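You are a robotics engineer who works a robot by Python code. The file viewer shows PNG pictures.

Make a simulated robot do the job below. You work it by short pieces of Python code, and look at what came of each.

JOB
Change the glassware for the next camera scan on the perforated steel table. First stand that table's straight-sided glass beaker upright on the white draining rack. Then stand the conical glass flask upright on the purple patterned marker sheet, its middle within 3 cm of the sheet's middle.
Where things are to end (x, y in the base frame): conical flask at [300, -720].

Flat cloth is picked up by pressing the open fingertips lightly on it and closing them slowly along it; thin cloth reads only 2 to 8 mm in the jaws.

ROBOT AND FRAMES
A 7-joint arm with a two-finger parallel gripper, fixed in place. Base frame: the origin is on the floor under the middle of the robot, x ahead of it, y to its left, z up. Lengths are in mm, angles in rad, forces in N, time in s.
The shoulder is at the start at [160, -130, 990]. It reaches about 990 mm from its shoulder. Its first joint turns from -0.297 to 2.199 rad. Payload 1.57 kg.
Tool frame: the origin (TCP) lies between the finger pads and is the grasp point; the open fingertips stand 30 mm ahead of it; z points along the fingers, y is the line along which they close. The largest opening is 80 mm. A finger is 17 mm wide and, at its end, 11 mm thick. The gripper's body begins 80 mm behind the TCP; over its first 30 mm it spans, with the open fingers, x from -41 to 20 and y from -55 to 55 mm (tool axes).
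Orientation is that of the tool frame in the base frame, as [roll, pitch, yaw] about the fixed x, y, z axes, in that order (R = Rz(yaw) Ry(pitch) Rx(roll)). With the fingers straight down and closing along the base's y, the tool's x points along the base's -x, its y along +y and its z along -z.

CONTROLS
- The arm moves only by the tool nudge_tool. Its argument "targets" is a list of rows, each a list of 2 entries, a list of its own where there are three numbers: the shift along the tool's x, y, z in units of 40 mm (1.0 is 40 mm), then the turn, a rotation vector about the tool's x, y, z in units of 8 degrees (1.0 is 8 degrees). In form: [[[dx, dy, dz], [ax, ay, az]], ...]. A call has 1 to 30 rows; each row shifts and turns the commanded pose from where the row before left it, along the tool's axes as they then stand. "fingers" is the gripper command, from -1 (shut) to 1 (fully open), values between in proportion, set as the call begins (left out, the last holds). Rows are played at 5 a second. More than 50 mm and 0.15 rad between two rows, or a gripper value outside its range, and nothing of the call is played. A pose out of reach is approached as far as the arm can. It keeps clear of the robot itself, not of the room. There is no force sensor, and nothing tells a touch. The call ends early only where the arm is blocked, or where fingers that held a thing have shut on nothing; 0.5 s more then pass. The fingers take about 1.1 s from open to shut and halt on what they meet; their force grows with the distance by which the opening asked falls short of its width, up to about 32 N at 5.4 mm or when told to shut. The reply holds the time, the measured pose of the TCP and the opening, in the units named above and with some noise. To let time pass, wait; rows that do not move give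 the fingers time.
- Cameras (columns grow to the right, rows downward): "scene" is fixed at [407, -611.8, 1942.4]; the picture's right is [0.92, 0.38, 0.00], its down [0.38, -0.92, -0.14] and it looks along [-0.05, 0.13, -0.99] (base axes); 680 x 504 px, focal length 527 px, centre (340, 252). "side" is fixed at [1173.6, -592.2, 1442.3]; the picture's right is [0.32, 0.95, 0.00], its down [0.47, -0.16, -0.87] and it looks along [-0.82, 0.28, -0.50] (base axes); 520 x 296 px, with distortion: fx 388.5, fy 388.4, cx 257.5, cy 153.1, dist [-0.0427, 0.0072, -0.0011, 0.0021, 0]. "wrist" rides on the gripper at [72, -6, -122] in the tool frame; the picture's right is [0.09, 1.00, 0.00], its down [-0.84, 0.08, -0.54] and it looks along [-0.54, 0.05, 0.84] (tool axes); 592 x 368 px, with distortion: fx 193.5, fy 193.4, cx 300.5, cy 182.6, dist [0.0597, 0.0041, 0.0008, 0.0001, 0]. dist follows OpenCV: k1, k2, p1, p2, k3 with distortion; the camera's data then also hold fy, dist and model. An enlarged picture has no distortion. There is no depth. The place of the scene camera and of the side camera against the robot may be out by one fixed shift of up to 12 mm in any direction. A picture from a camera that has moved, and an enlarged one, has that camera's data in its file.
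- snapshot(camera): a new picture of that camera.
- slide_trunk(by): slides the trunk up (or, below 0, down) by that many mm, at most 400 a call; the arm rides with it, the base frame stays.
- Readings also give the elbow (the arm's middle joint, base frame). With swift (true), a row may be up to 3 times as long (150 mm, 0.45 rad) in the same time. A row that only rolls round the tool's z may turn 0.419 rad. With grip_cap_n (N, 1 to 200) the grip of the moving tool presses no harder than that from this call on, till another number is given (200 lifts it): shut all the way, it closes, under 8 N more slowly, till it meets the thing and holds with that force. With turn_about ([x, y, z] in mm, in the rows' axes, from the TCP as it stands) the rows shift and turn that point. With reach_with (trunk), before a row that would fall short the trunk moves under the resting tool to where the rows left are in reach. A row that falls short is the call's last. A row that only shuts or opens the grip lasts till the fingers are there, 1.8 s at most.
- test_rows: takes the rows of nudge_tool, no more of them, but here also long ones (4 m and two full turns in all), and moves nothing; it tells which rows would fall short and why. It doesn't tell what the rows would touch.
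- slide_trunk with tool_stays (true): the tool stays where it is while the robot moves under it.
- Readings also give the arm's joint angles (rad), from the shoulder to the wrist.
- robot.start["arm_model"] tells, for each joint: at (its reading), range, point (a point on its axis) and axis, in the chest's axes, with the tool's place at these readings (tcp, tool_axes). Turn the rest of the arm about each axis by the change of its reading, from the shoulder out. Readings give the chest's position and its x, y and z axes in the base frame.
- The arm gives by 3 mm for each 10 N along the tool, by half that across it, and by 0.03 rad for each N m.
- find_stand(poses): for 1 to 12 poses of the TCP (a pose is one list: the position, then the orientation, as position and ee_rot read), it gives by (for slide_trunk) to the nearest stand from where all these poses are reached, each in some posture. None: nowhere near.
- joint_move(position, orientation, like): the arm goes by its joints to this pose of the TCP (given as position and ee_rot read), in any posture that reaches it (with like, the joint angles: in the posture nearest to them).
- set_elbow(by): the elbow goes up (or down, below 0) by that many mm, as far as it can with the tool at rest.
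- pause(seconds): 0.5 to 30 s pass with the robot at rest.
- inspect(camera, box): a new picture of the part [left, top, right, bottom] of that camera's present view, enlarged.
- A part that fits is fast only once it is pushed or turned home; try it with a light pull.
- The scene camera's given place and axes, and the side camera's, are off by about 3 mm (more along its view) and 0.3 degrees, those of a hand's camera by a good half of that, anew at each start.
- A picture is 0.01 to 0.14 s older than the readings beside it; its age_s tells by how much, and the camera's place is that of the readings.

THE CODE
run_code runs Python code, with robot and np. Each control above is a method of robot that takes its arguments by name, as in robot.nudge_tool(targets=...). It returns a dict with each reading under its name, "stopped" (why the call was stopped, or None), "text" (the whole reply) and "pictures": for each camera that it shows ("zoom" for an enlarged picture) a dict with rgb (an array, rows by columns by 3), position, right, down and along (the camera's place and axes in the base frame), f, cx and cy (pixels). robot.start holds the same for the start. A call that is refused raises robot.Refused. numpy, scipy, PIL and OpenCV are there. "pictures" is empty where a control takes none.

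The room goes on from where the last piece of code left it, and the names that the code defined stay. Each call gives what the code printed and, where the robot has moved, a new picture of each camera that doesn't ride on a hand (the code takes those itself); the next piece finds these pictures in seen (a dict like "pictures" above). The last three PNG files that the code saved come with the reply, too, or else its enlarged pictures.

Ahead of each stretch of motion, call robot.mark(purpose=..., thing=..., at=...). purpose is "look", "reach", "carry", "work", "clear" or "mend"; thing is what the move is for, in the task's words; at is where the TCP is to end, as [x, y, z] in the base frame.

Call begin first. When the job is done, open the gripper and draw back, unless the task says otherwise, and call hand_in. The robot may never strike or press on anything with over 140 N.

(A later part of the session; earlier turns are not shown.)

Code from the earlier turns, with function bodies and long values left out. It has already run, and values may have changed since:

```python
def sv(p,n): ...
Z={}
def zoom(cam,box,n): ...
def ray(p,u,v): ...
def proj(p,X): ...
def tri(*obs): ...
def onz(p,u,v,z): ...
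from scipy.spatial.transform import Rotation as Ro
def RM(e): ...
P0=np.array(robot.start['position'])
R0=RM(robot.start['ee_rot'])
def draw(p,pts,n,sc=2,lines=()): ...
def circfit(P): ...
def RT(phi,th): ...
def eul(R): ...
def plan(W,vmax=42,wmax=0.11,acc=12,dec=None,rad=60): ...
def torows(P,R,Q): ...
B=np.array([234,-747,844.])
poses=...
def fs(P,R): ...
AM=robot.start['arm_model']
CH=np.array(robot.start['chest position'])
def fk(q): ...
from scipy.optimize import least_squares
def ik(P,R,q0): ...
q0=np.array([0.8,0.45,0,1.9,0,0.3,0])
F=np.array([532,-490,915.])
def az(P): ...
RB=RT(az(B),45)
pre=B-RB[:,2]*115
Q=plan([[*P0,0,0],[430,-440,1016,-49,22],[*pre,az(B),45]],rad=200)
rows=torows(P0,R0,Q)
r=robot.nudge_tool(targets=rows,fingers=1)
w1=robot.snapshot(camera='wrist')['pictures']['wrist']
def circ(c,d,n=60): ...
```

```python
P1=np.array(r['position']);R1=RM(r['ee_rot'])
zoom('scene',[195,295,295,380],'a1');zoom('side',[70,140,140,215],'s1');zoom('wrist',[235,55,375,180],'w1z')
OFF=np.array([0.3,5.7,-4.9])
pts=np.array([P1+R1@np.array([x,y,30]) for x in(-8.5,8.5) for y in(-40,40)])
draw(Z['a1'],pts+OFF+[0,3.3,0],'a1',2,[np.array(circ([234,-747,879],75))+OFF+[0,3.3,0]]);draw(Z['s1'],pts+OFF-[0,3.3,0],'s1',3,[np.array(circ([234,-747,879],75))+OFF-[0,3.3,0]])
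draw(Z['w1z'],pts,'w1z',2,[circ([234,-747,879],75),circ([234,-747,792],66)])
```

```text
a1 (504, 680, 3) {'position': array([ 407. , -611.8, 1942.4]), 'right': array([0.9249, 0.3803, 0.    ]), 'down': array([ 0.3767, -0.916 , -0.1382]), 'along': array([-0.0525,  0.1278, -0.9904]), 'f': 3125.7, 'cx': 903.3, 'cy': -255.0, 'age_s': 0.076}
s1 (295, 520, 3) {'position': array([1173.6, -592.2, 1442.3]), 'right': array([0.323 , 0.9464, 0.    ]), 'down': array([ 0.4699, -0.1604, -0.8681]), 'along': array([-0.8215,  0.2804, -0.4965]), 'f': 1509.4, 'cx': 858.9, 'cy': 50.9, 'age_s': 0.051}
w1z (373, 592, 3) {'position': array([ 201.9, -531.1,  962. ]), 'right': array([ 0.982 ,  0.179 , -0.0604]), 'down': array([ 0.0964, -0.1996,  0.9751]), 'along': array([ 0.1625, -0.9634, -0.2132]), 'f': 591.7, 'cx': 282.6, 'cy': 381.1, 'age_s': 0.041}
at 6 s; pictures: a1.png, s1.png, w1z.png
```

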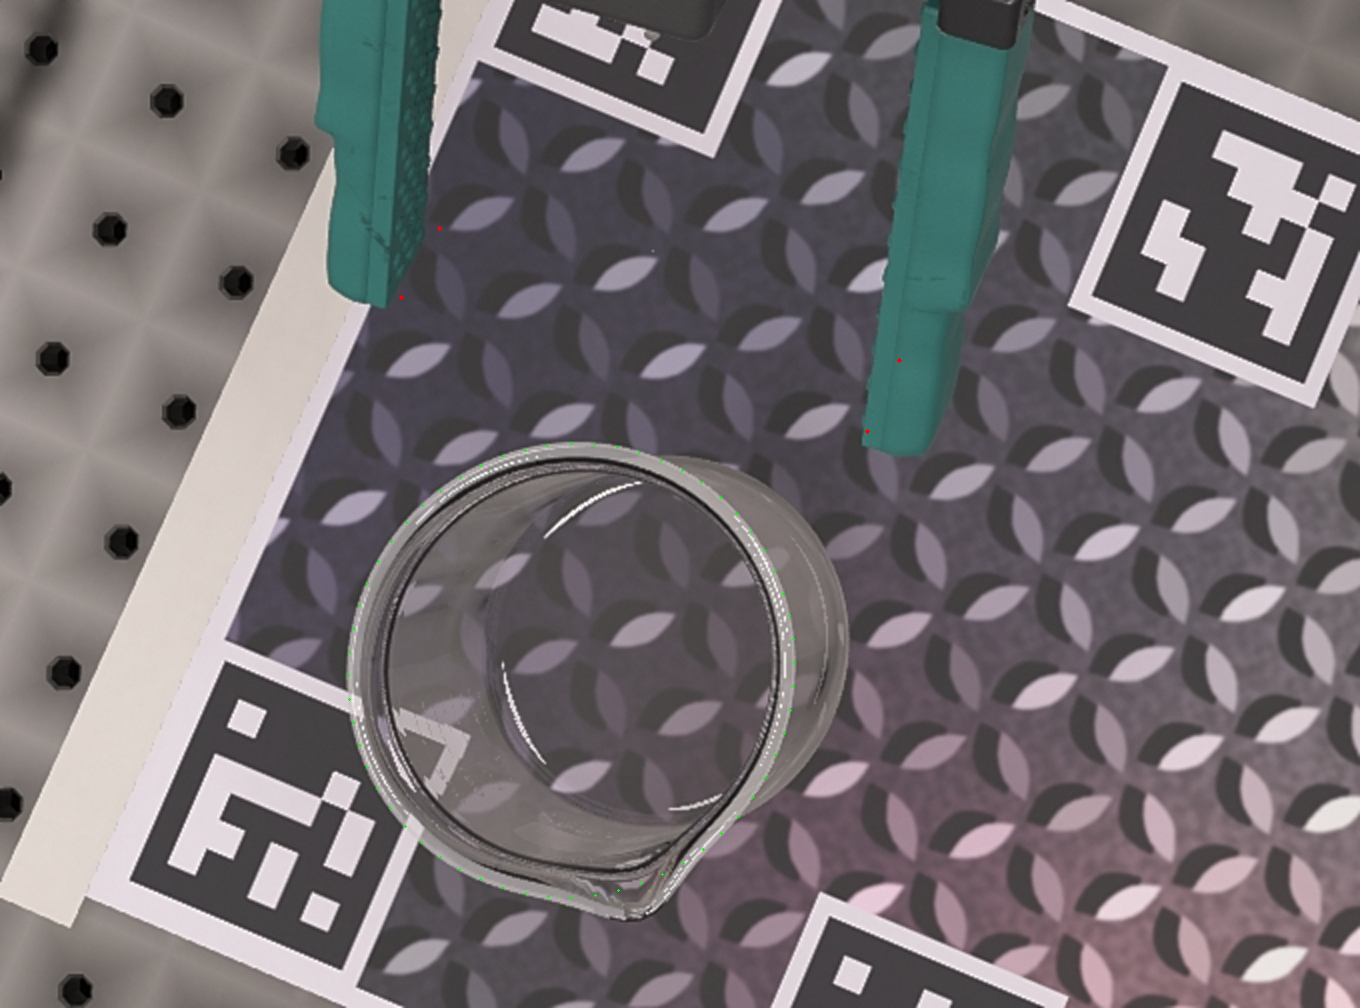

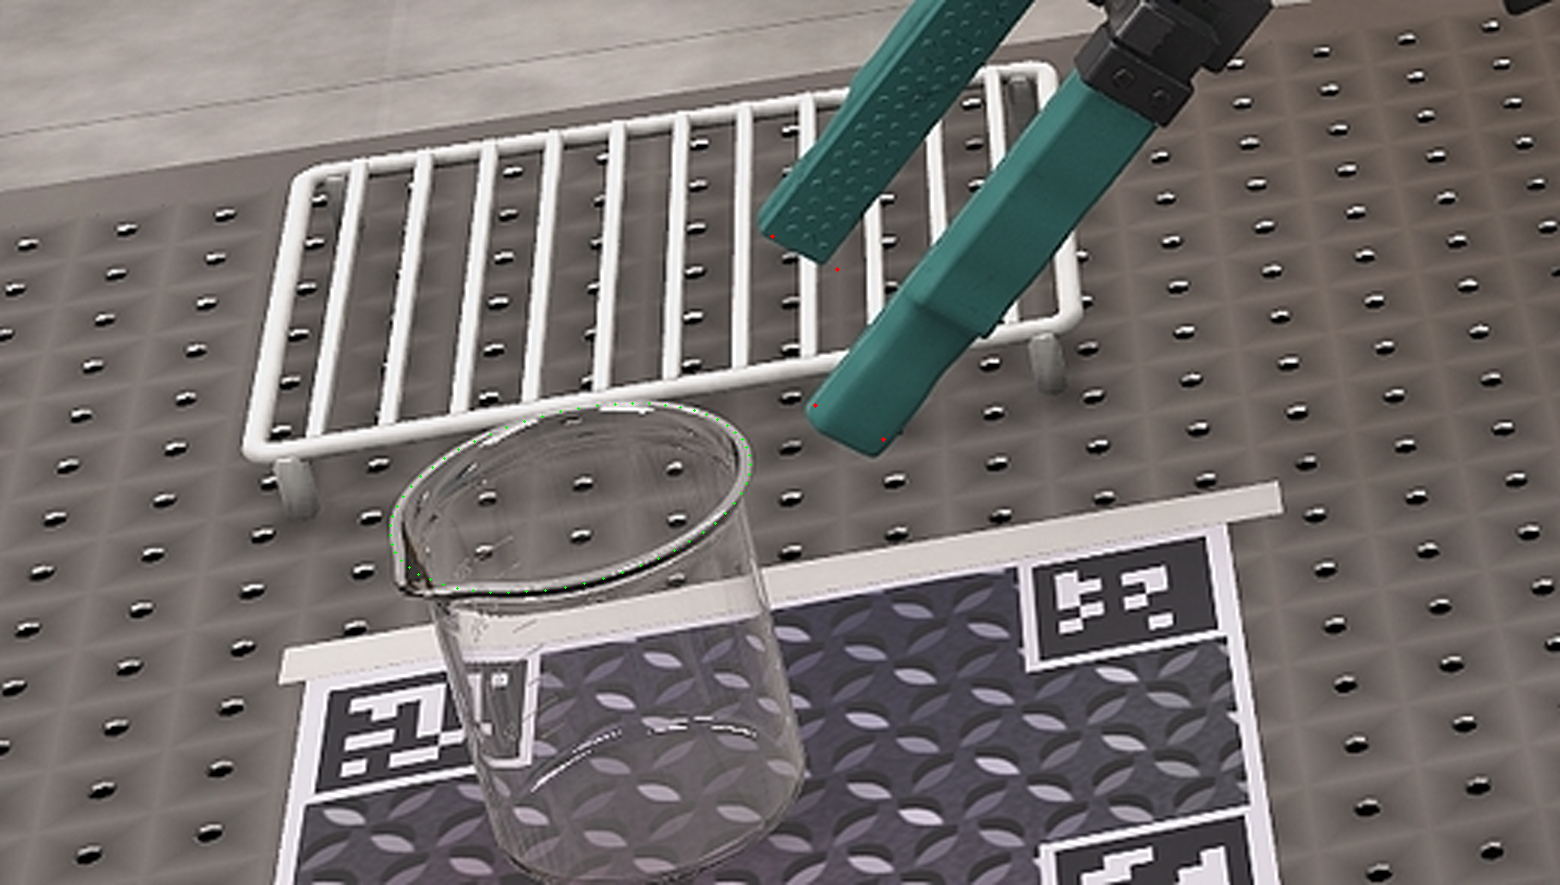

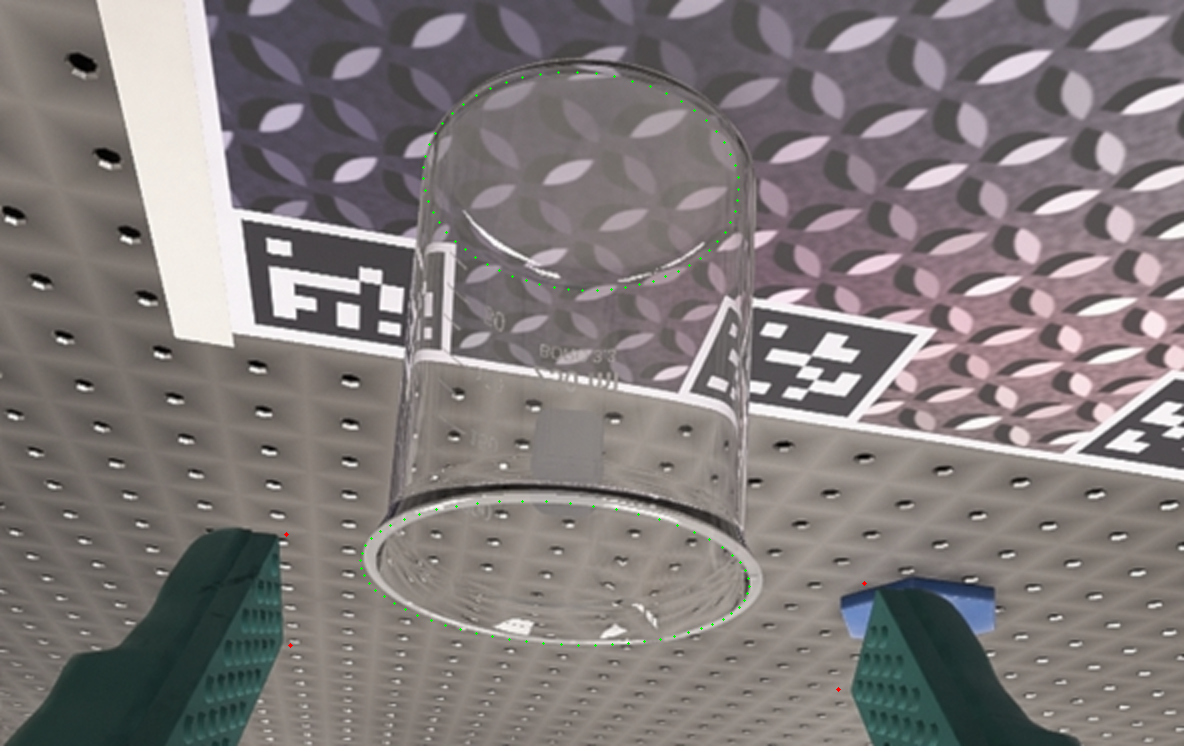

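```python
def cur(r):
    P=np.array(r['position']);R=RM(r['ee_rot']);z=R[:,2]
    return P,R,[*P,float(np.degrees(np.arctan2(-R[0,1],R[1,1]))),float(np.degrees(np.arccos(-z[2])))]
B=np.array([234.8,-744.8,843.])
P,R,w=cur(r);print(w)
Q=plan([w,[*B,-83.3,45]],vmax=24,acc=10,dec=6)
robot.mark(purpose='reach',thing='glass beaker',at=B.tolist())
r=robot.nudge_tool(targets=torows(P,R,Q));print(r['text'])
if r['stopped'] is None and np.linalg.norm(np.array(r['position'])-B)<3:
    r=robot.nudge_tool(targets=[[[0,0,0],[0,0,0]]],fingers=-1,grip_cap_n=16);print(r['text'])
zoom('scene',[195,295,295,380],'a2');zoom('side',[60,150,140,220],'s2');zoom('wrist',[200,60,400,240],'w2z');None
```

```text
[np.float64(225.7), np.float64(-667.2), np.float64(927.0), -83.44231841328848, 45.03508622082853]
clock: 8.1
position: [233.5, -744.6, 842.6]
ee_rot: [-3.133, 0.786, 1.701]
width: 80.1
joint angles: [1.682, 0.618, 0.288, 2.059, 0.377, -0.332, -0.478]
elbow: [142.1, -392.5, 1296.4]
joints allow a turn about the tool's z of: [4.189, -5.236]
trunk travel left (down, up): [-565.0, 225.0]
chest position: [160.9, 0.0, 989.1]
chest axes: [[1.0, 0.0, -0.0002], [0.0, 1.0, 0.0005], [0.0002, -0.0005, 1.0]]
clock: 9.3
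position: [233.7, -744.9, 843.0]
ee_rot: [-3.133, 0.786, 1.701]
width: 67.3
joint angles: [1.681, 0.618, 0.286, 2.059, 0.377, -0.33, -0.48]
elbow: [142.0, -390.5, 1296.8]
joints allow a turn about the tool's z of: [4.189, -5.236]
trunk travel left (down, up): [-565.0, 225.0]
chest position: [160.9, 0.1, 989.1]
chest axes: [[1.0, 0.0, -0.0002], [0.0, 1.0, 0.0004], [0.0002, -0.0004, 1.0]]
a2 (504, 680, 3) {'position': array([ 407. , -611.8, 1942.4]), 'right': array([0.9249, 0.3803, 0.    ]), 'down': array([ 0.3767, -0.916 , -0.1382]), 'along': array([-0.0525,  0.1278, -0.9904]), 'f': 3125.7, 'cx': 903.3, 'cy': -255.0, 'age_s': 0.09}
s2 (295, 520, 3) {'position': array([1173.6, -592.2, 1442.3]), 'right': array([0.323 , 0.9464, 0.    ]), 'down': array([ 0.4699, -0.1604, -0.8681]), 'along': array([-0.8215,  0.2804, -0.4965]), 'f': 1612.6, 'cx': 921.5, 'cy': 12.7, 'age_s': 0.065}
w2z (373, 592, 3) {'position': array([ 210.7, -609.2,  877.7]), 'right': array([ 0.9795,  0.1886, -0.0712]), 'down': array([ 0.1085, -0.1961,  0.9746]), 'along': array([ 0.1698, -0.9623, -0.2126]), 'f': 407.7, 'cx': 296.9, 'cy': 252.8, 'age_s': 0.022}
at 9 s; pictures: scene, side, a2.png, s2.png, w2z.png
```

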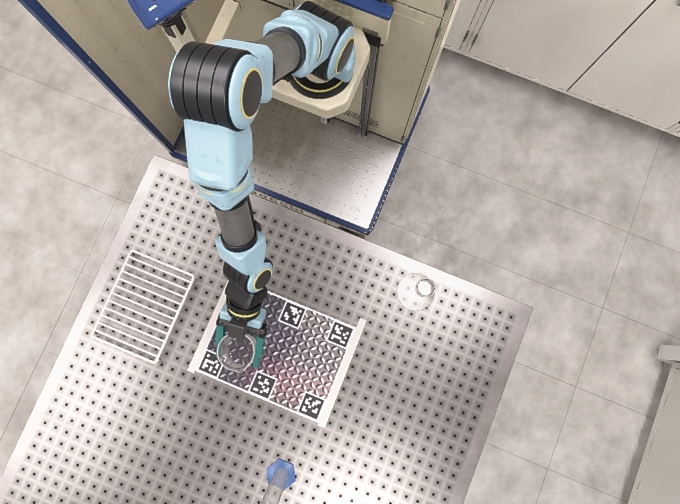

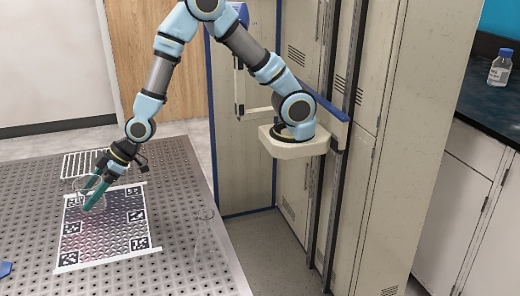

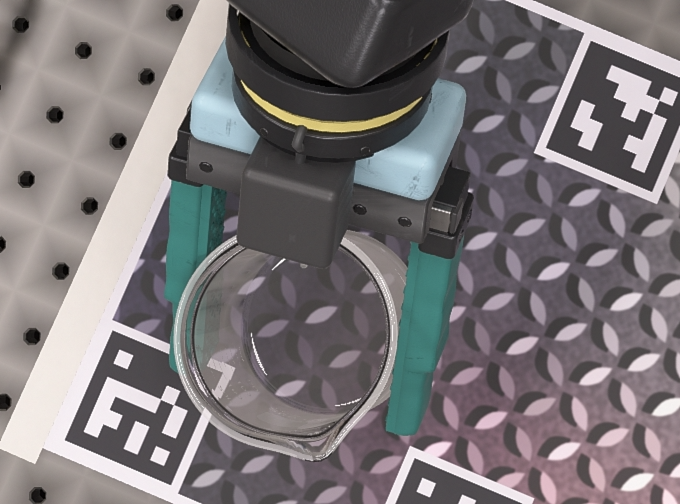

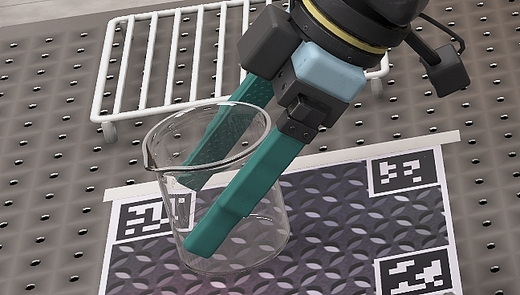

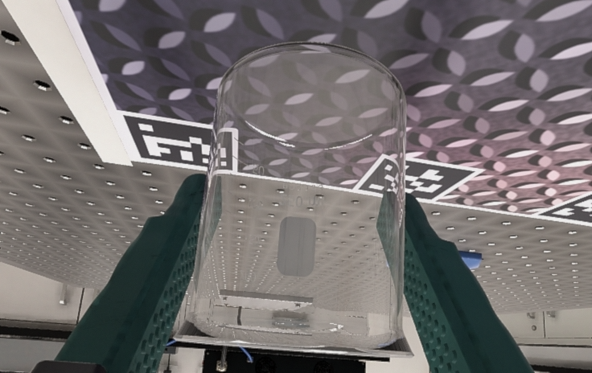

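```python
rG=r
zoom('side',[55,160,95,190],'sr');zoom('scene',[125,320,185,370],'ar');zoom('wrist',[0,60,180,180],'wr')
draw(Z['sr'],[],'sr',3);draw(Z['ar'],[],'ar',2);draw(Z['wr'],[],'wr',2)
```

```text
sr (295, 520, 3) {'position': array([1173.6, -592.2, 1442.3]), 'right': array([0.323 , 0.9464, 0.    ]), 'down': array([ 0.4699, -0.1604, -0.8681]), 'along': array([-0.8215,  0.2804, -0.4965]), 'f': 3767.4, 'cx': 2052.9, 'cy': -68.8, 'age_s': 0.065}
ar (504, 680, 3) {'position': array([ 407. , -611.8, 1942.4]), 'right': array([0.9249, 0.3803, 0.    ]), 'down': array([ 0.3767, -0.916 , -0.1382]), 'along': array([-0.0525,  0.1278, -0.9904]), 'f': 5313.7, 'cx': 2204.8, 'cy': -685.4, 'age_s': 0.09}
wr (373, 592, 3) {'position': array([ 210.7, -609.2,  877.7]), 'right': array([ 0.9795,  0.1886, -0.0712]), 'down': array([ 0.1085, -0.1961,  0.9746]), 'along': array([ 0.1698, -0.9623, -0.2126]), 'f': 628.0, 'cx': 915.5, 'cy': 381.3, 'age_s': 0.022}
at 9 s; pictures: sr.png, ar.png, wr.png
```

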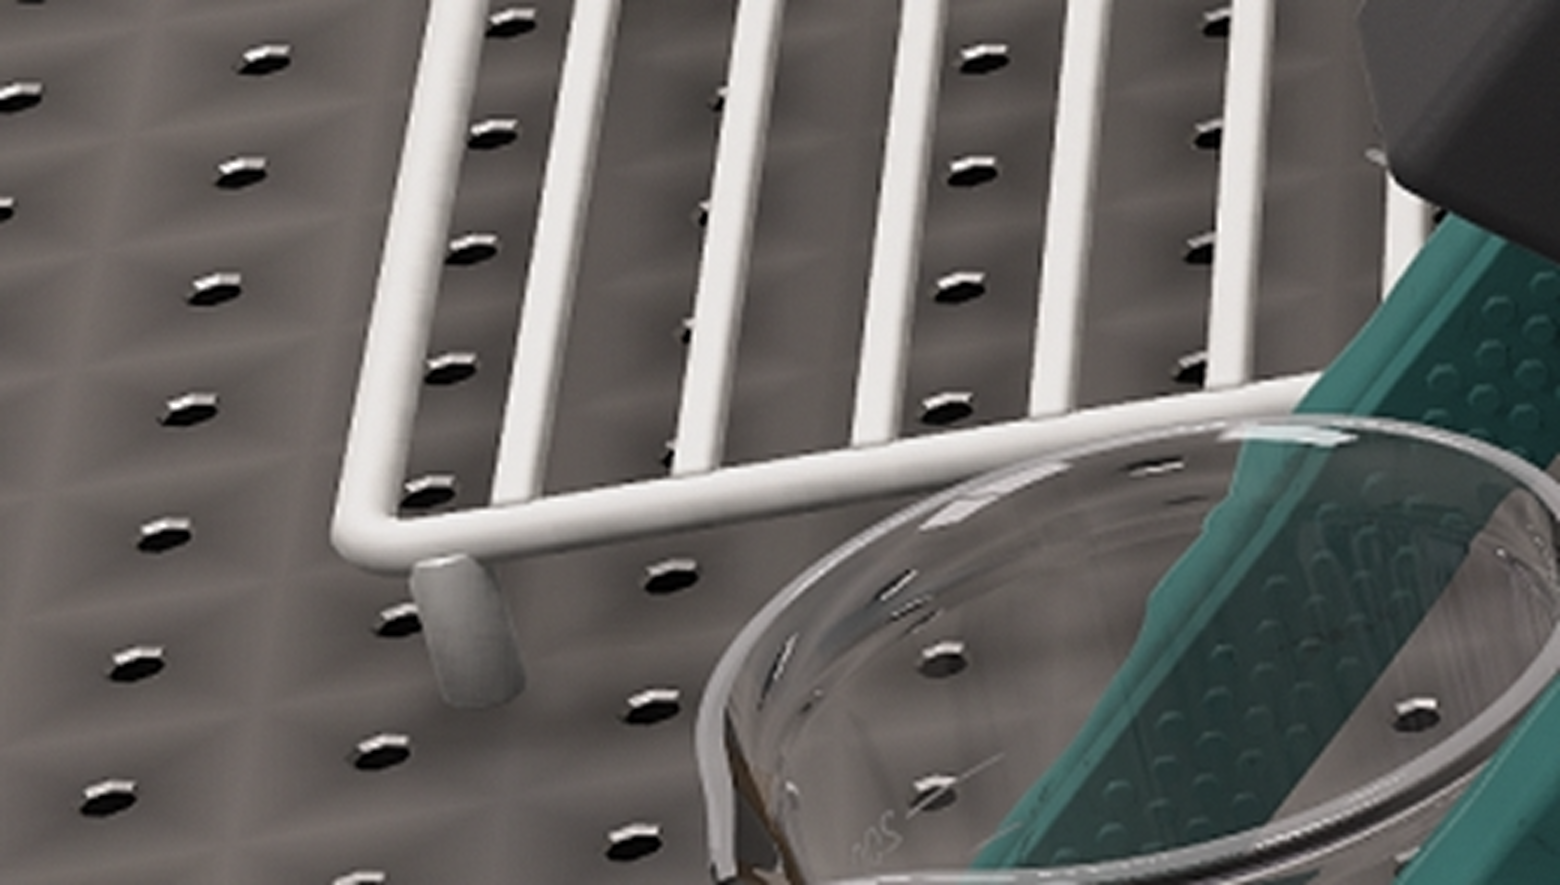

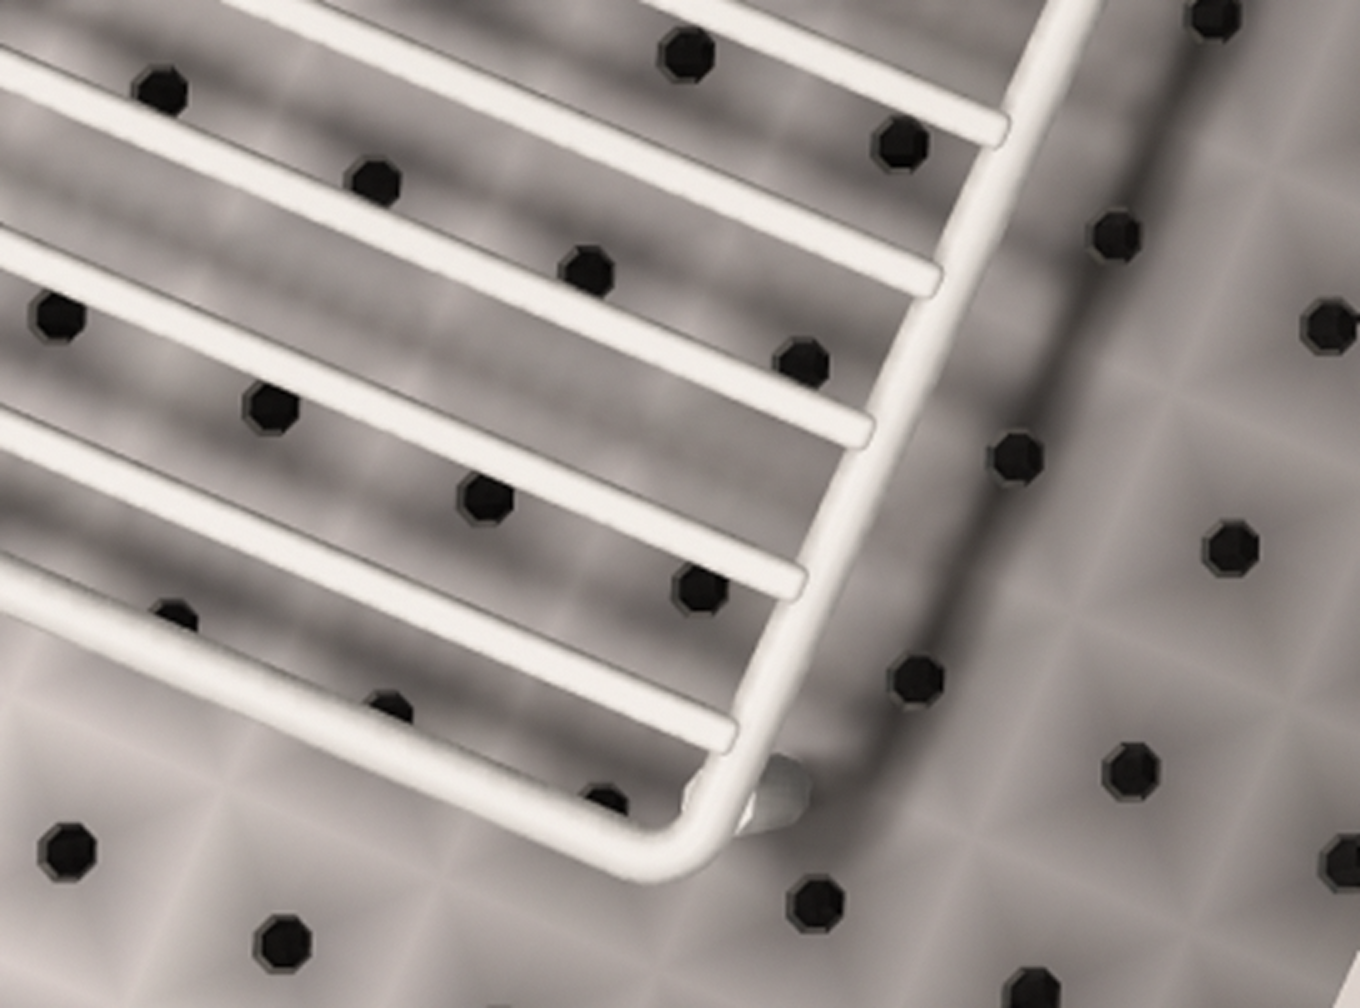

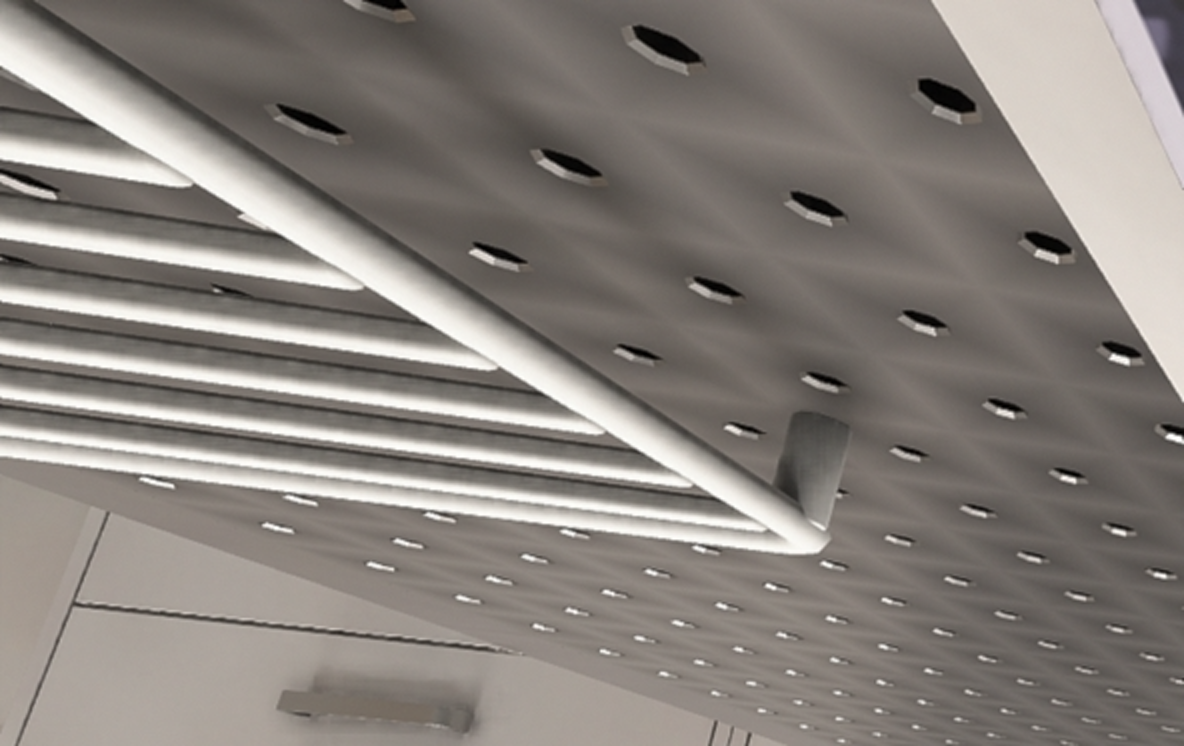

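```python
for a,s in [((731,737),(512,503)),((800,586),(692,474)),((868,434),(872,445)),((935,283),(1049,416)),((1002,133),(1226,387))]:
    print('bar',tri((Z['ar'],a[0]/2,a[1]/2),(Z['sr'],s[0]/3,s[1]/3)))
for a,s in [((815,903),(382,750)),((916,680),(652,706)),((1015,457),(941,659)),((700,587),(670,576)),((485,497),(672,455))]:
    print('hole',tri((Z['ar'],a[0]/2,a[1]/2),(Z['sr'],s[0]/3,s[1]/3)))
bars=[(503,170),(491,197),(480,223),(469,249),(456,276),(444,302),(433,329),(421,356),(409,383),(397,410),(385,437)]
print([onz(Z['a_rack'],*b,808).round(1) for b in bars])
print(onz(Z['a_rack'],221,209,808),onz(Z['a_rack'],444,302,808))
```

```text
bar (array([  75. , -822.1,  807.1]), [3.4, 3.4])
bar (array([  75. , -805.2,  807.1]), [3.4, 3.4])
bar (array([  75. , -788.2,  807.1]), [3.3, 3.3])
bar (array([  74.8, -771.2,  807. ]), [3.3, 3.3])
bar (array([  74.7, -754.2,  807. ]), [3.3, 3.3])
hole (array([  84.6, -838.2,  786.5]), [3.4, 3.4])
hole (array([  84.7, -812.9,  786.4]), [3.4, 3.4])
hole (array([  84.3, -786.6,  786.1]), [2.3, 2.3])
hole (array([  59.1, -813. ,  786.2]), [3.5, 3.5])
hole (array([  33.6, -813.9,  785.9]), [4.2, 4.2])
[array([  73.4, -649. ,  808. ]), array([  73.5, -666.4,  808. ]), array([  73.9, -683. ,  808. ]), array([  74.3, -699.6,  808. ]), array([  73.8, -717. ,  808. ]), array([  73.7, -733.7,  808. ]), array([  74.3, -750.5,  808. ]), array([  74.4, -767.6,  808. ]), array([  74.5, -784.5,  808. ]), array([  74.6, -801.4,  808. ]), array([  74.7, -818.3,  808. ])]
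[ -72.6331393  -734.25248953  808.        ] [  73.68895587 -733.65570131  808.        ]
at 9 s; pictures: none, as the robot has not moved
```

```python
P,R,w=cur(r);w[4]=45;print(w)
T=np.array([1.,-732.5,863.6]);ph=w[3]+az(T)-az(P)
Q=plan([w,[P[0],P[1],925,w[3],45],[T[0],T[1],925,ph,45],[*T,ph,45]],vmax=30,acc=10,dec=4,rad=[50,40])
print(Q.round(1));rows=torows(P,RT(w[3],45),Q)
print(robot.test_rows(targets=rows)['text'])
robot.mark(purpose='carry',thing='glass beaker',at=T.tolist())
r=robot.nudge_tool(targets=rows);print(r['text'])
zoom('scene',[75,235,215,375],'a3');zoom('side',[55,115,145,190],'s3');zoom('wrist',[200,60,400,240],'w3z');draw(Z['s3'],[],'s3',2)
```

```text
[np.float64(233.7), np.float64(-744.9), np.float64(843.0), -82.88821756093084, 45]
[[ 233.7 -744.9  848.1  -82.9   45. ]
 [ 233.7 -744.9  862.8  -82.9   45. ]
 [ 232.9 -744.9  886.9  -83.    45. ]
 [ 220.8 -744.2  912.9  -84.1   45. ]
 [ 194.5 -742.8  924.3  -86.5   45. ]
 [ 165.4 -741.3  925.   -89.2   45. ]
 [ 136.2 -739.7  925.   -91.9   45. ]
 [ 107.  -738.1  925.   -94.6   45. ]
 [  77.8 -736.6  925.   -97.4   45. ]
 [  49.4 -735.1  925.  -100.    45. ]
 [  24.7 -733.8  922.9 -102.3   45. ]
 [   7.7 -732.9  911.  -103.9   45. ]
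 [   1.7 -732.5  894.9 -104.4   45. ]
 [   1.  -732.5  881.4 -104.5   45. ]
 [   1.  -732.5  871.7 -104.5   45. ]
 [   1.  -732.5  865.8 -104.5   45. ]
 [   1.  -732.5  863.6 -104.5   45. ]]
every row is in reach
clock: 13.0
position: [2.4, -731.3, 864.0]
ee_rot: [-3.138, 0.788, 1.318]
width: 67.3
joint angles: [1.993, 0.565, 0.202, 2.047, 0.318, -0.265, -0.382]
elbow: [64.3, -358.5, 1310.8]
joints allow a turn about the tool's z of: [3.665, -5.236]
trunk travel left (down, up): [-565.0, 225.0]
chest position: [160.8, 0.1, 989.2]
chest axes: [[1.0, 0.0, -0.0001], [0.0, 1.0, 0.0004], [0.0001, -0.0004, 1.0]]
a3 (504, 680, 3) {'position': array([ 407. , -611.8, 1942.4]), 'right': array([0.9249, 0.3803, 0.    ]), 'down': array([ 0.3767, -0.916 , -0.1382]), 'along': array([-0.0525,  0.1278, -0.9904]), 'f': 1897.7, 'cx': 1042.0, 'cy': 61.2, 'age_s': 0.073}
s3 (295, 520, 3) {'position': array([1173.6, -592.2, 1442.3]), 'right': array([0.323 , 0.9464, 0.    ]), 'down': array([ 0.4699, -0.1604, -0.8681]), 'along': array([-0.8215,  0.2804, -0.4965]), 'f': 1509.4, 'cx': 879.2, 'cy': 149.4, 'age_s': 0.048}
w3z (373, 592, 3) {'position': array([  28.6, -597.2,  900.3]), 'right': array([ 0.9798, -0.1881, -0.069 ]), 'down': array([ 0.0264, -0.2203,  0.9751]), 'along': array([-0.1986, -0.9572, -0.2108]), 'f': 407.7, 'cx': 296.9, 'cy': 252.8, 'age_s': 0.038}
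at 13 s; pictures: scene, side, a3.png, w3z.png, s3.png
```

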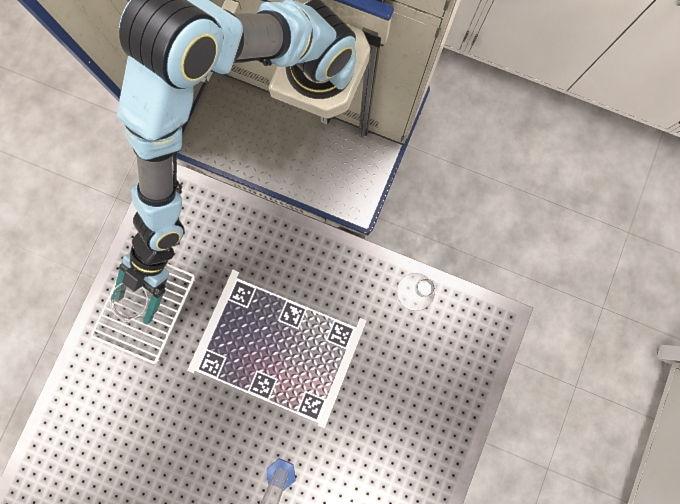

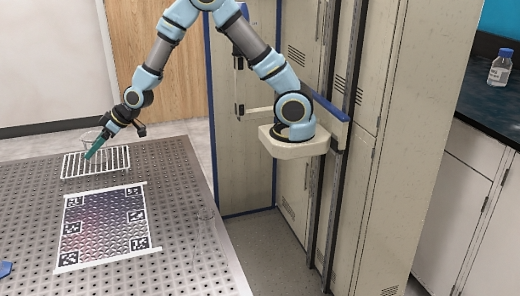

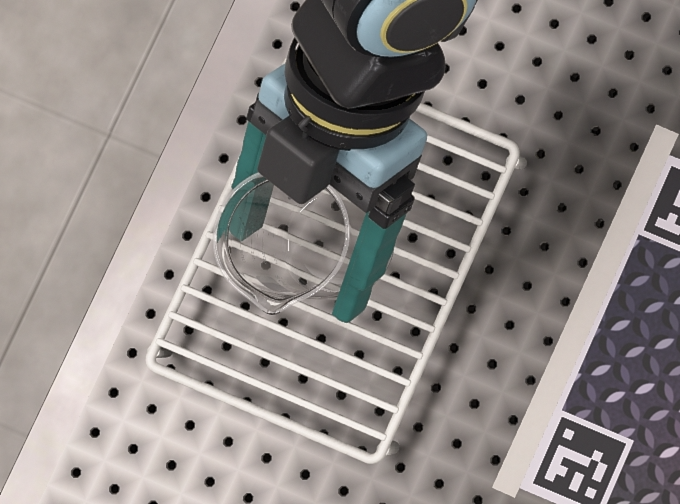

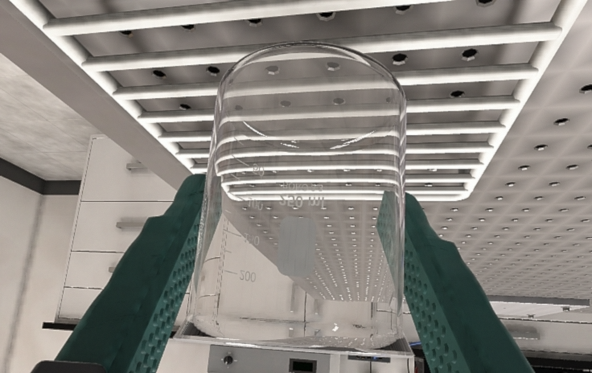

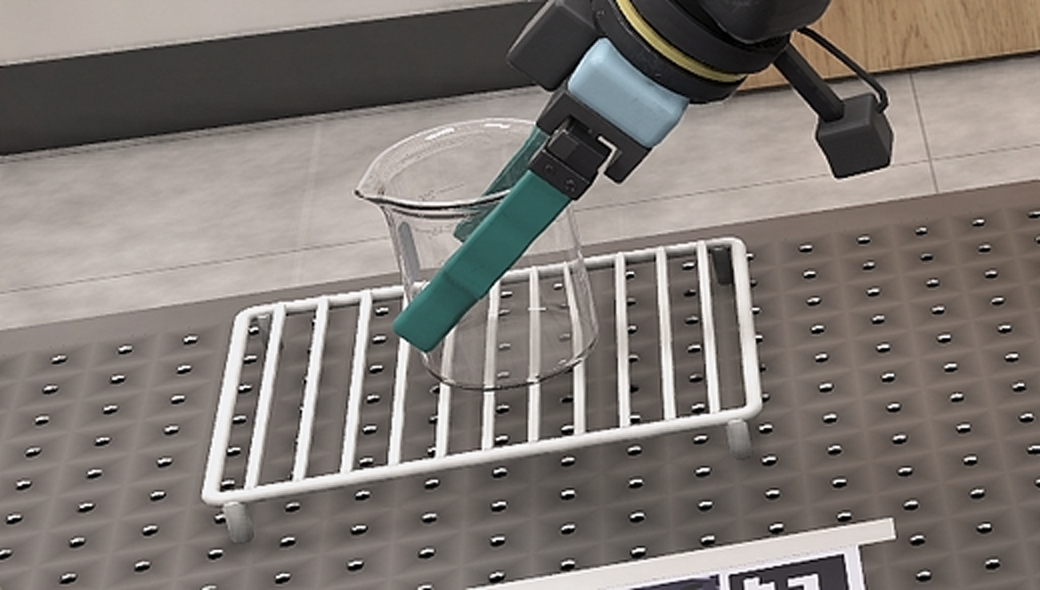

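```python
print('spout',tri((Z['a3'],271.5,312.5),(Z['s3'],179,97)),'was z 874.1 on the sheet')
P,R,w=cur(r);w[4]=45
F=np.array([532.6,-488.5,913.5]);thF=52;RF=RT(az(F),thF)
preF=F-RF[:,2]*45+[0,0,55]
back=P-RT(w[3],45)[:,2]*125
Q=plan([w,[*back,w[3],45],[230,-600,1005,-80,47],[*preF,az(F),thF]],vmax=40,acc=9,dec=9,rad=[30,120])
k=np.argmin(np.linalg.norm(Q[:,:3]-back,axis=1))
for q in Q[k:]: q[3]=az(q)
print(Q.round(0));rows=torows(P,RT(w[3],45),Q)
Q2=plan([Q[-1],[*F,az(F),thF]])
print(len(rows),robot.test_rows(targets=rows+torows(Q[-1,:3],RF,Q2))['text'])
print('lowest fingertip',[(q[:3]+RT(q[3],q[4])@[8.5,0,30])[2].round() for q in Q])
print('camera',[(q[:3]+RT(q[3],q[4])@[72,-6,-122]).round() for q in Q[-6:]])
```

```text
spout (array([  14.5, -768.6,  894.8]), [3.2, 3.2]) was z 874.1 on the sheet
[[   3. -728.  867. -105.   45.]
 [   6. -719.  877. -105.   45.]
 [   9. -704.  892. -105.   45.]
 [  15. -683.  913. -105.   45.]
 [  23. -658.  940. -105.   45.]
 [  50. -640.  959. -102.   45.]
 [  87. -632.  968.  -98.   46.]
 [ 124. -624.  978.  -94.   46.]
 [ 161. -615.  986.  -90.   46.]
 [ 197. -604.  993.  -86.   47.]
 [ 234. -592.  998.  -81.   47.]
 [ 270. -578. 1001.  -76.   48.]
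 [ 306. -562. 1002.  -71.   48.]
 [ 341. -546. 1001.  -67.   49.]
 [ 376. -528. 1000.  -62.   50.]
 [ 410. -511.  999.  -57.   50.]
 [ 444. -495.  998.  -52.   51.]
 [ 471. -481.  997.  -49.   51.]
 [ 491. -472.  997.  -46.   52.]
 [ 503. -466.  996.  -45.   52.]
 [ 507. -464.  996.  -44.   52.]]
21 every row is in reach
lowest fingertip [np.float64(840.0), np.float64(850.0), np.float64(865.0), np.float64(886.0), np.float64(913.0), np.float64(932.0), np.float64(941.0), np.float64(951.0), np.float64(960.0), np.float64(966.0), np.float64(971.0), np.float64(974.0), np.float64(976.0), np.float64(975.0), np.float64(974.0), np.float64(974.0), np.float64(973.0), np.float64(972.0), np.float64(971.0), np.float64(971.0), np.float64(971.0)]
camera [array([ 329., -398., 1022.]), array([ 354., -388., 1019.]), array([ 374., -380., 1017.]), array([ 389., -375., 1016.]), array([ 398., -372., 1015.]), array([ 402., -371., 1015.])]
at 13 s; pictures: scene, side
```

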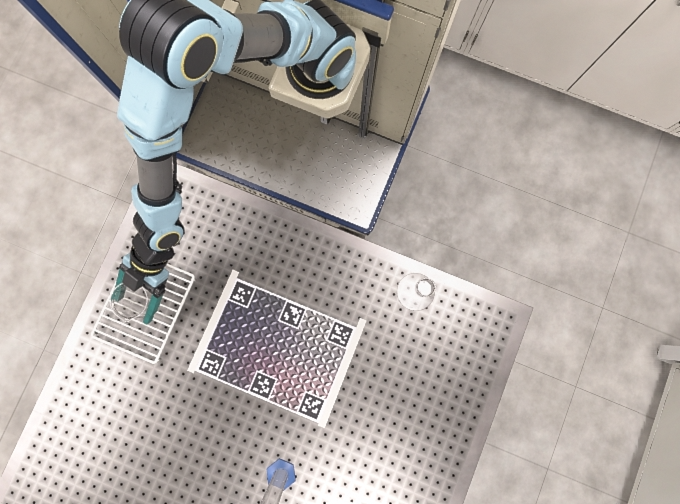

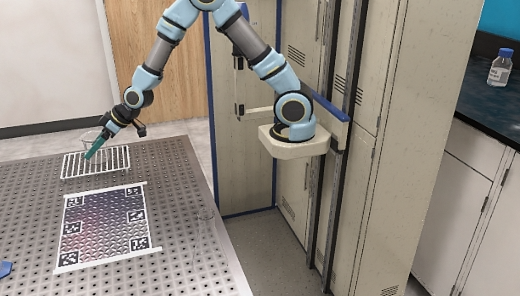

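```python
back=P-RT(w[3],45)[:,2]*112
robot.mark(purpose='clear',thing='glass beaker',at=back.tolist())
r=robot.nudge_tool(targets=[[[0,0,0],[0,0,0]]],fingers=1);print(r['position'],r['width'],r['stopped'])
assert r['width']>78
Q=plan([w,[*back,w[3],45]],vmax=32,acc=10,dec=16)
r=robot.nudge_tool(targets=torows(P,RT(w[3],45),Q));print(r['position'],r['ee_rot'],r['stopped'])
assert r['stopped'] is None
P,R,w=cur(r)
Q=plan([w,[230,-600,1000,-80,47],[*preF,az(F),thF]],vmax=42,acc=14,dec=10,rad=150)
for q in Q: q[3]=az(q)
robot.mark(purpose='reach',thing='conical flask',at=F.tolist())
r=robot.nudge_tool(targets=torows(P,R,Q));print(r['text'])
P1=np.array(r['position']);R1=RM(r['ee_rot'])
zoom('scene',[370,235,480,330],'a4');zoom('side',[170,150,260,270],'s4');zoom('wrist',[220,0,380,180],'w4z')
OFF=np.array([-0.5,3.7,-4.5])
pts=np.array([P1+R1@np.array([x,y,30]) for x in(-8.5,8.5) for y in(-40,40)])
C=np.array(circ([F[0],F[1],935],38)+circ([F[0],F[1],796],83))
draw(Z['a4'],pts+OFF+[0,3.3,0],'a4',2,[C+OFF+[0,3.3,0]]);draw(Z['s4'],pts+OFF-[0,3.3,0],'s4',3,[C+OFF-[0,3.3,0]])
draw(Z['w4z'],pts,'w4z',2,[C])
```

```text
[1.2, -732.0, 864.3] 80.2 None
[19.8, -654.3, 942.6] [-3.136, 0.788, 1.318] None
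clock: 19.3
position: [508.5, -464.5, 996.1]
ee_rot: [-3.141, 0.906, 2.373]
width: 80.2
joint angles: [1.415, 0.042, 0.665, 2.436, 0.126, -0.237, -0.131]
elbow: [192.4, -173.8, 1393.8]
joints allow a turn about the tool's z of: [5.061, -2.967]
trunk travel left (down, up): [-565.0, 225.0]
chest position: [161.0, 0.5, 988.9]
chest axes: [[1.0, 0.0, -0.0003], [0.0, 1.0, 0.0001], [0.0003, -0.0001, 1.0]]
a4 (504, 680, 3) {'position': array([ 407. , -611.8, 1942.4]), 'right': array([0.9249, 0.3803, 0.    ]), 'down': array([ 0.3767, -0.916 , -0.1382]), 'along': array([-0.0525,  0.1278, -0.9904]), 'f': 2796.7, 'cx': -110.9, 'cy': 90.2, 'age_s': 0.084}
s4 (295, 520, 3) {'position': array([1173.6, -592.2, 1442.3]), 'right': array([0.323 , 0.9464, 0.    ]), 'down': array([ 0.4699, -0.1604, -0.8681]), 'along': array([-0.8215,  0.2804, -0.4965]), 'f': 948.5, 'cx': 364.6, 'cy': 7.4, 'age_s': 0.059}
w4z (373, 592, 3) {'position': array([ 402.7, -371.7, 1015.8]), 'right': array([ 0.6516,  0.7552, -0.0723]), 'down': array([ 0.1169, -0.0058,  0.9932]), 'along': array([ 0.7495, -0.6555, -0.0921]), 'f': 420.8, 'cx': 296.9, 'cy': 378.8, 'age_s': 0.016}
at 19 s; pictures: scene, side, a4.png, s4.png, w4z.png
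```

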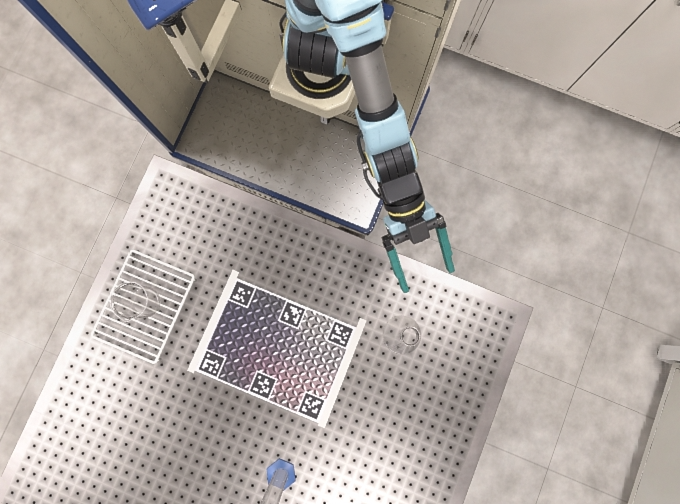

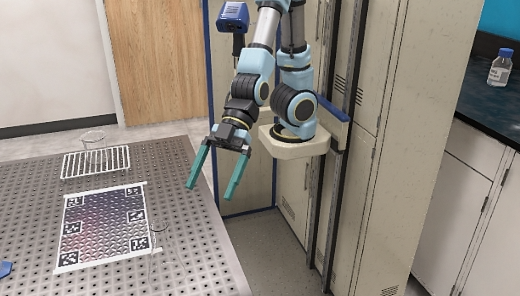

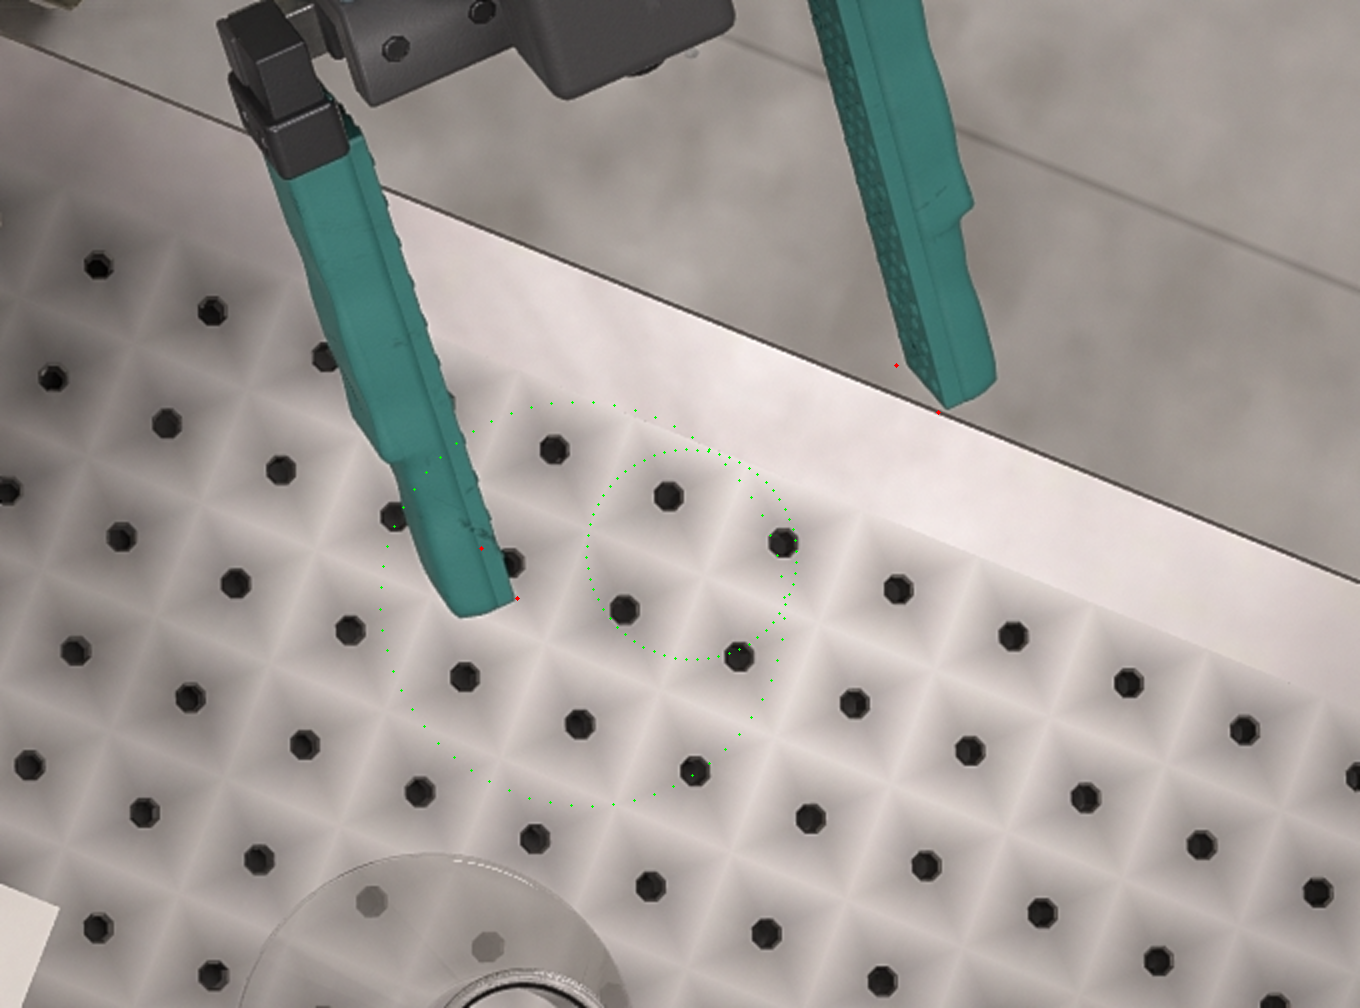

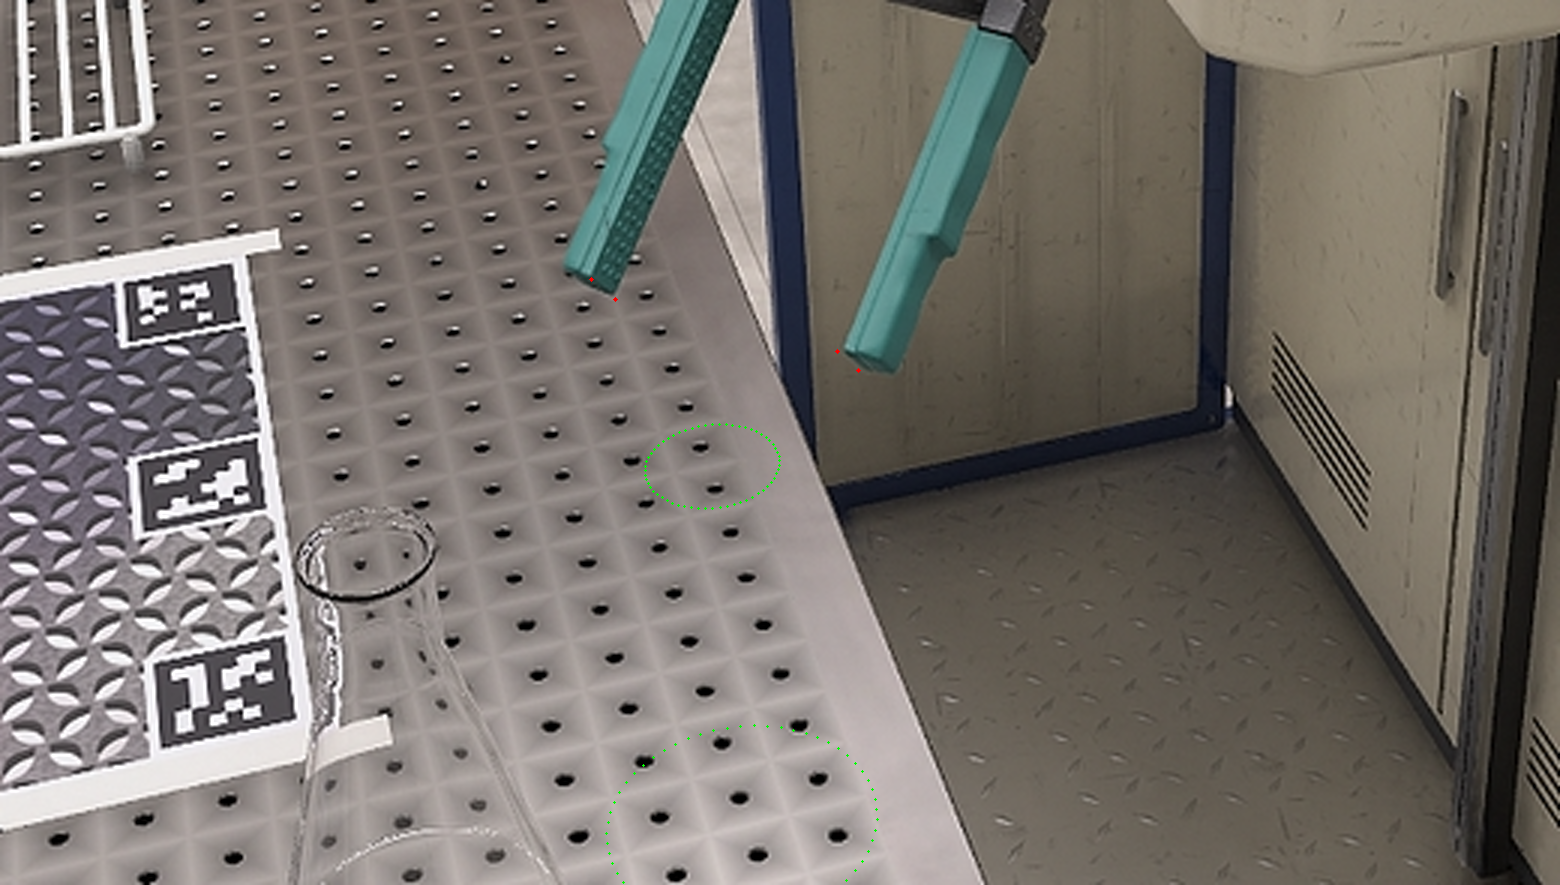

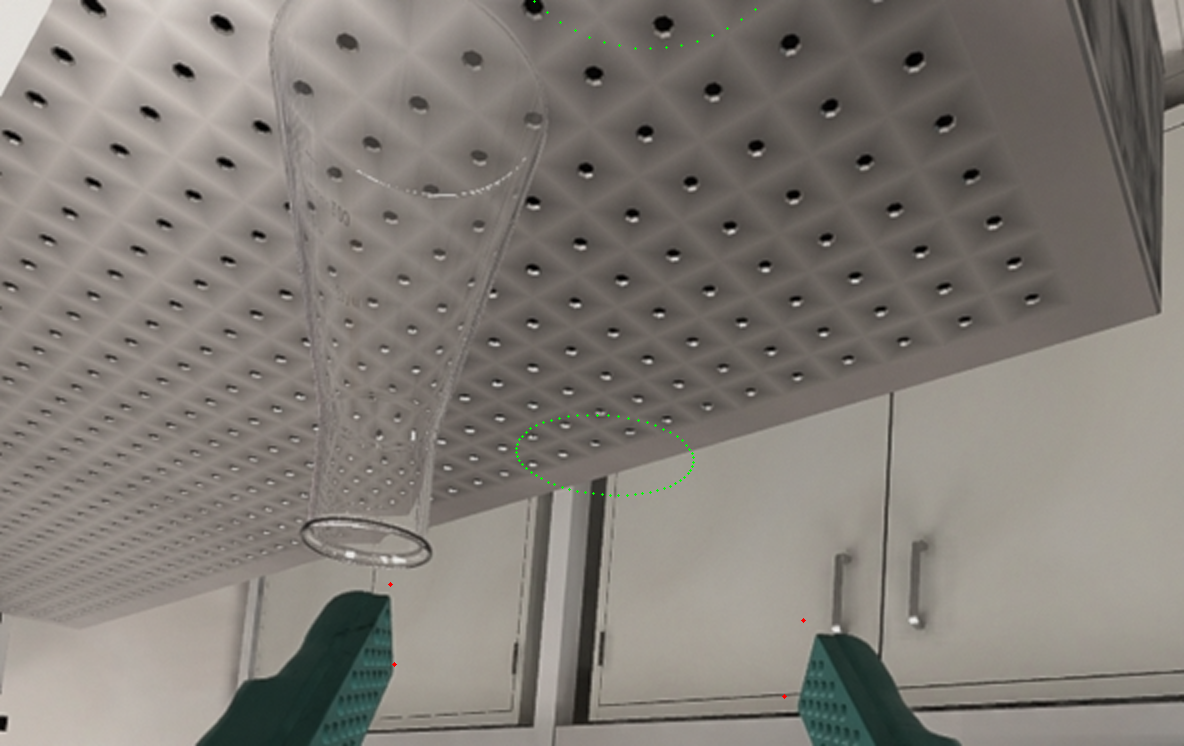

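```python
zoom('scene',[355,295,455,375],'a5');zoom('side',[125,210,200,296],'s5');zoom('wrist',[190,0,330,170],'w5z')
draw(Z['a5'],[],'a5',2);draw(Z['s5'],[],'s5',3);draw(Z['w5z'],[],'w5z',2)
```

```text
a5 (504, 680, 3) {'position': array([ 407. , -611.8, 1942.4]), 'right': array([0.9249, 0.3803, 0.    ]), 'down': array([ 0.3767, -0.916 , -0.1382]), 'along': array([-0.0525,  0.1278, -0.9904]), 'f': 3321.0, 'cx': -69.5, 'cy': -270.9, 'age_s': 0.084}
s5 (295, 520, 3) {'position': array([1173.6, -592.2, 1442.3]), 'right': array([0.323 , 0.9464, 0.    ]), 'down': array([ 0.4699, -0.1604, -0.8681]), 'along': array([-0.8215,  0.2804, -0.4965]), 'f': 1305.8, 'cx': 582.7, 'cy': -191.9, 'age_s': 0.059}
w5z (373, 592, 3) {'position': array([ 402.7, -371.7, 1015.8]), 'right': array([ 0.6516,  0.7552, -0.0723]), 'down': array([ 0.1169, -0.0058,  0.9932]), 'along': array([ 0.7495, -0.6555, -0.0921]), 'f': 447.1, 'cx': 387.1, 'cy': 401.8, 'age_s': 0.016}
at 19 s; pictures: a5.png, s5.png, w5z.png
```

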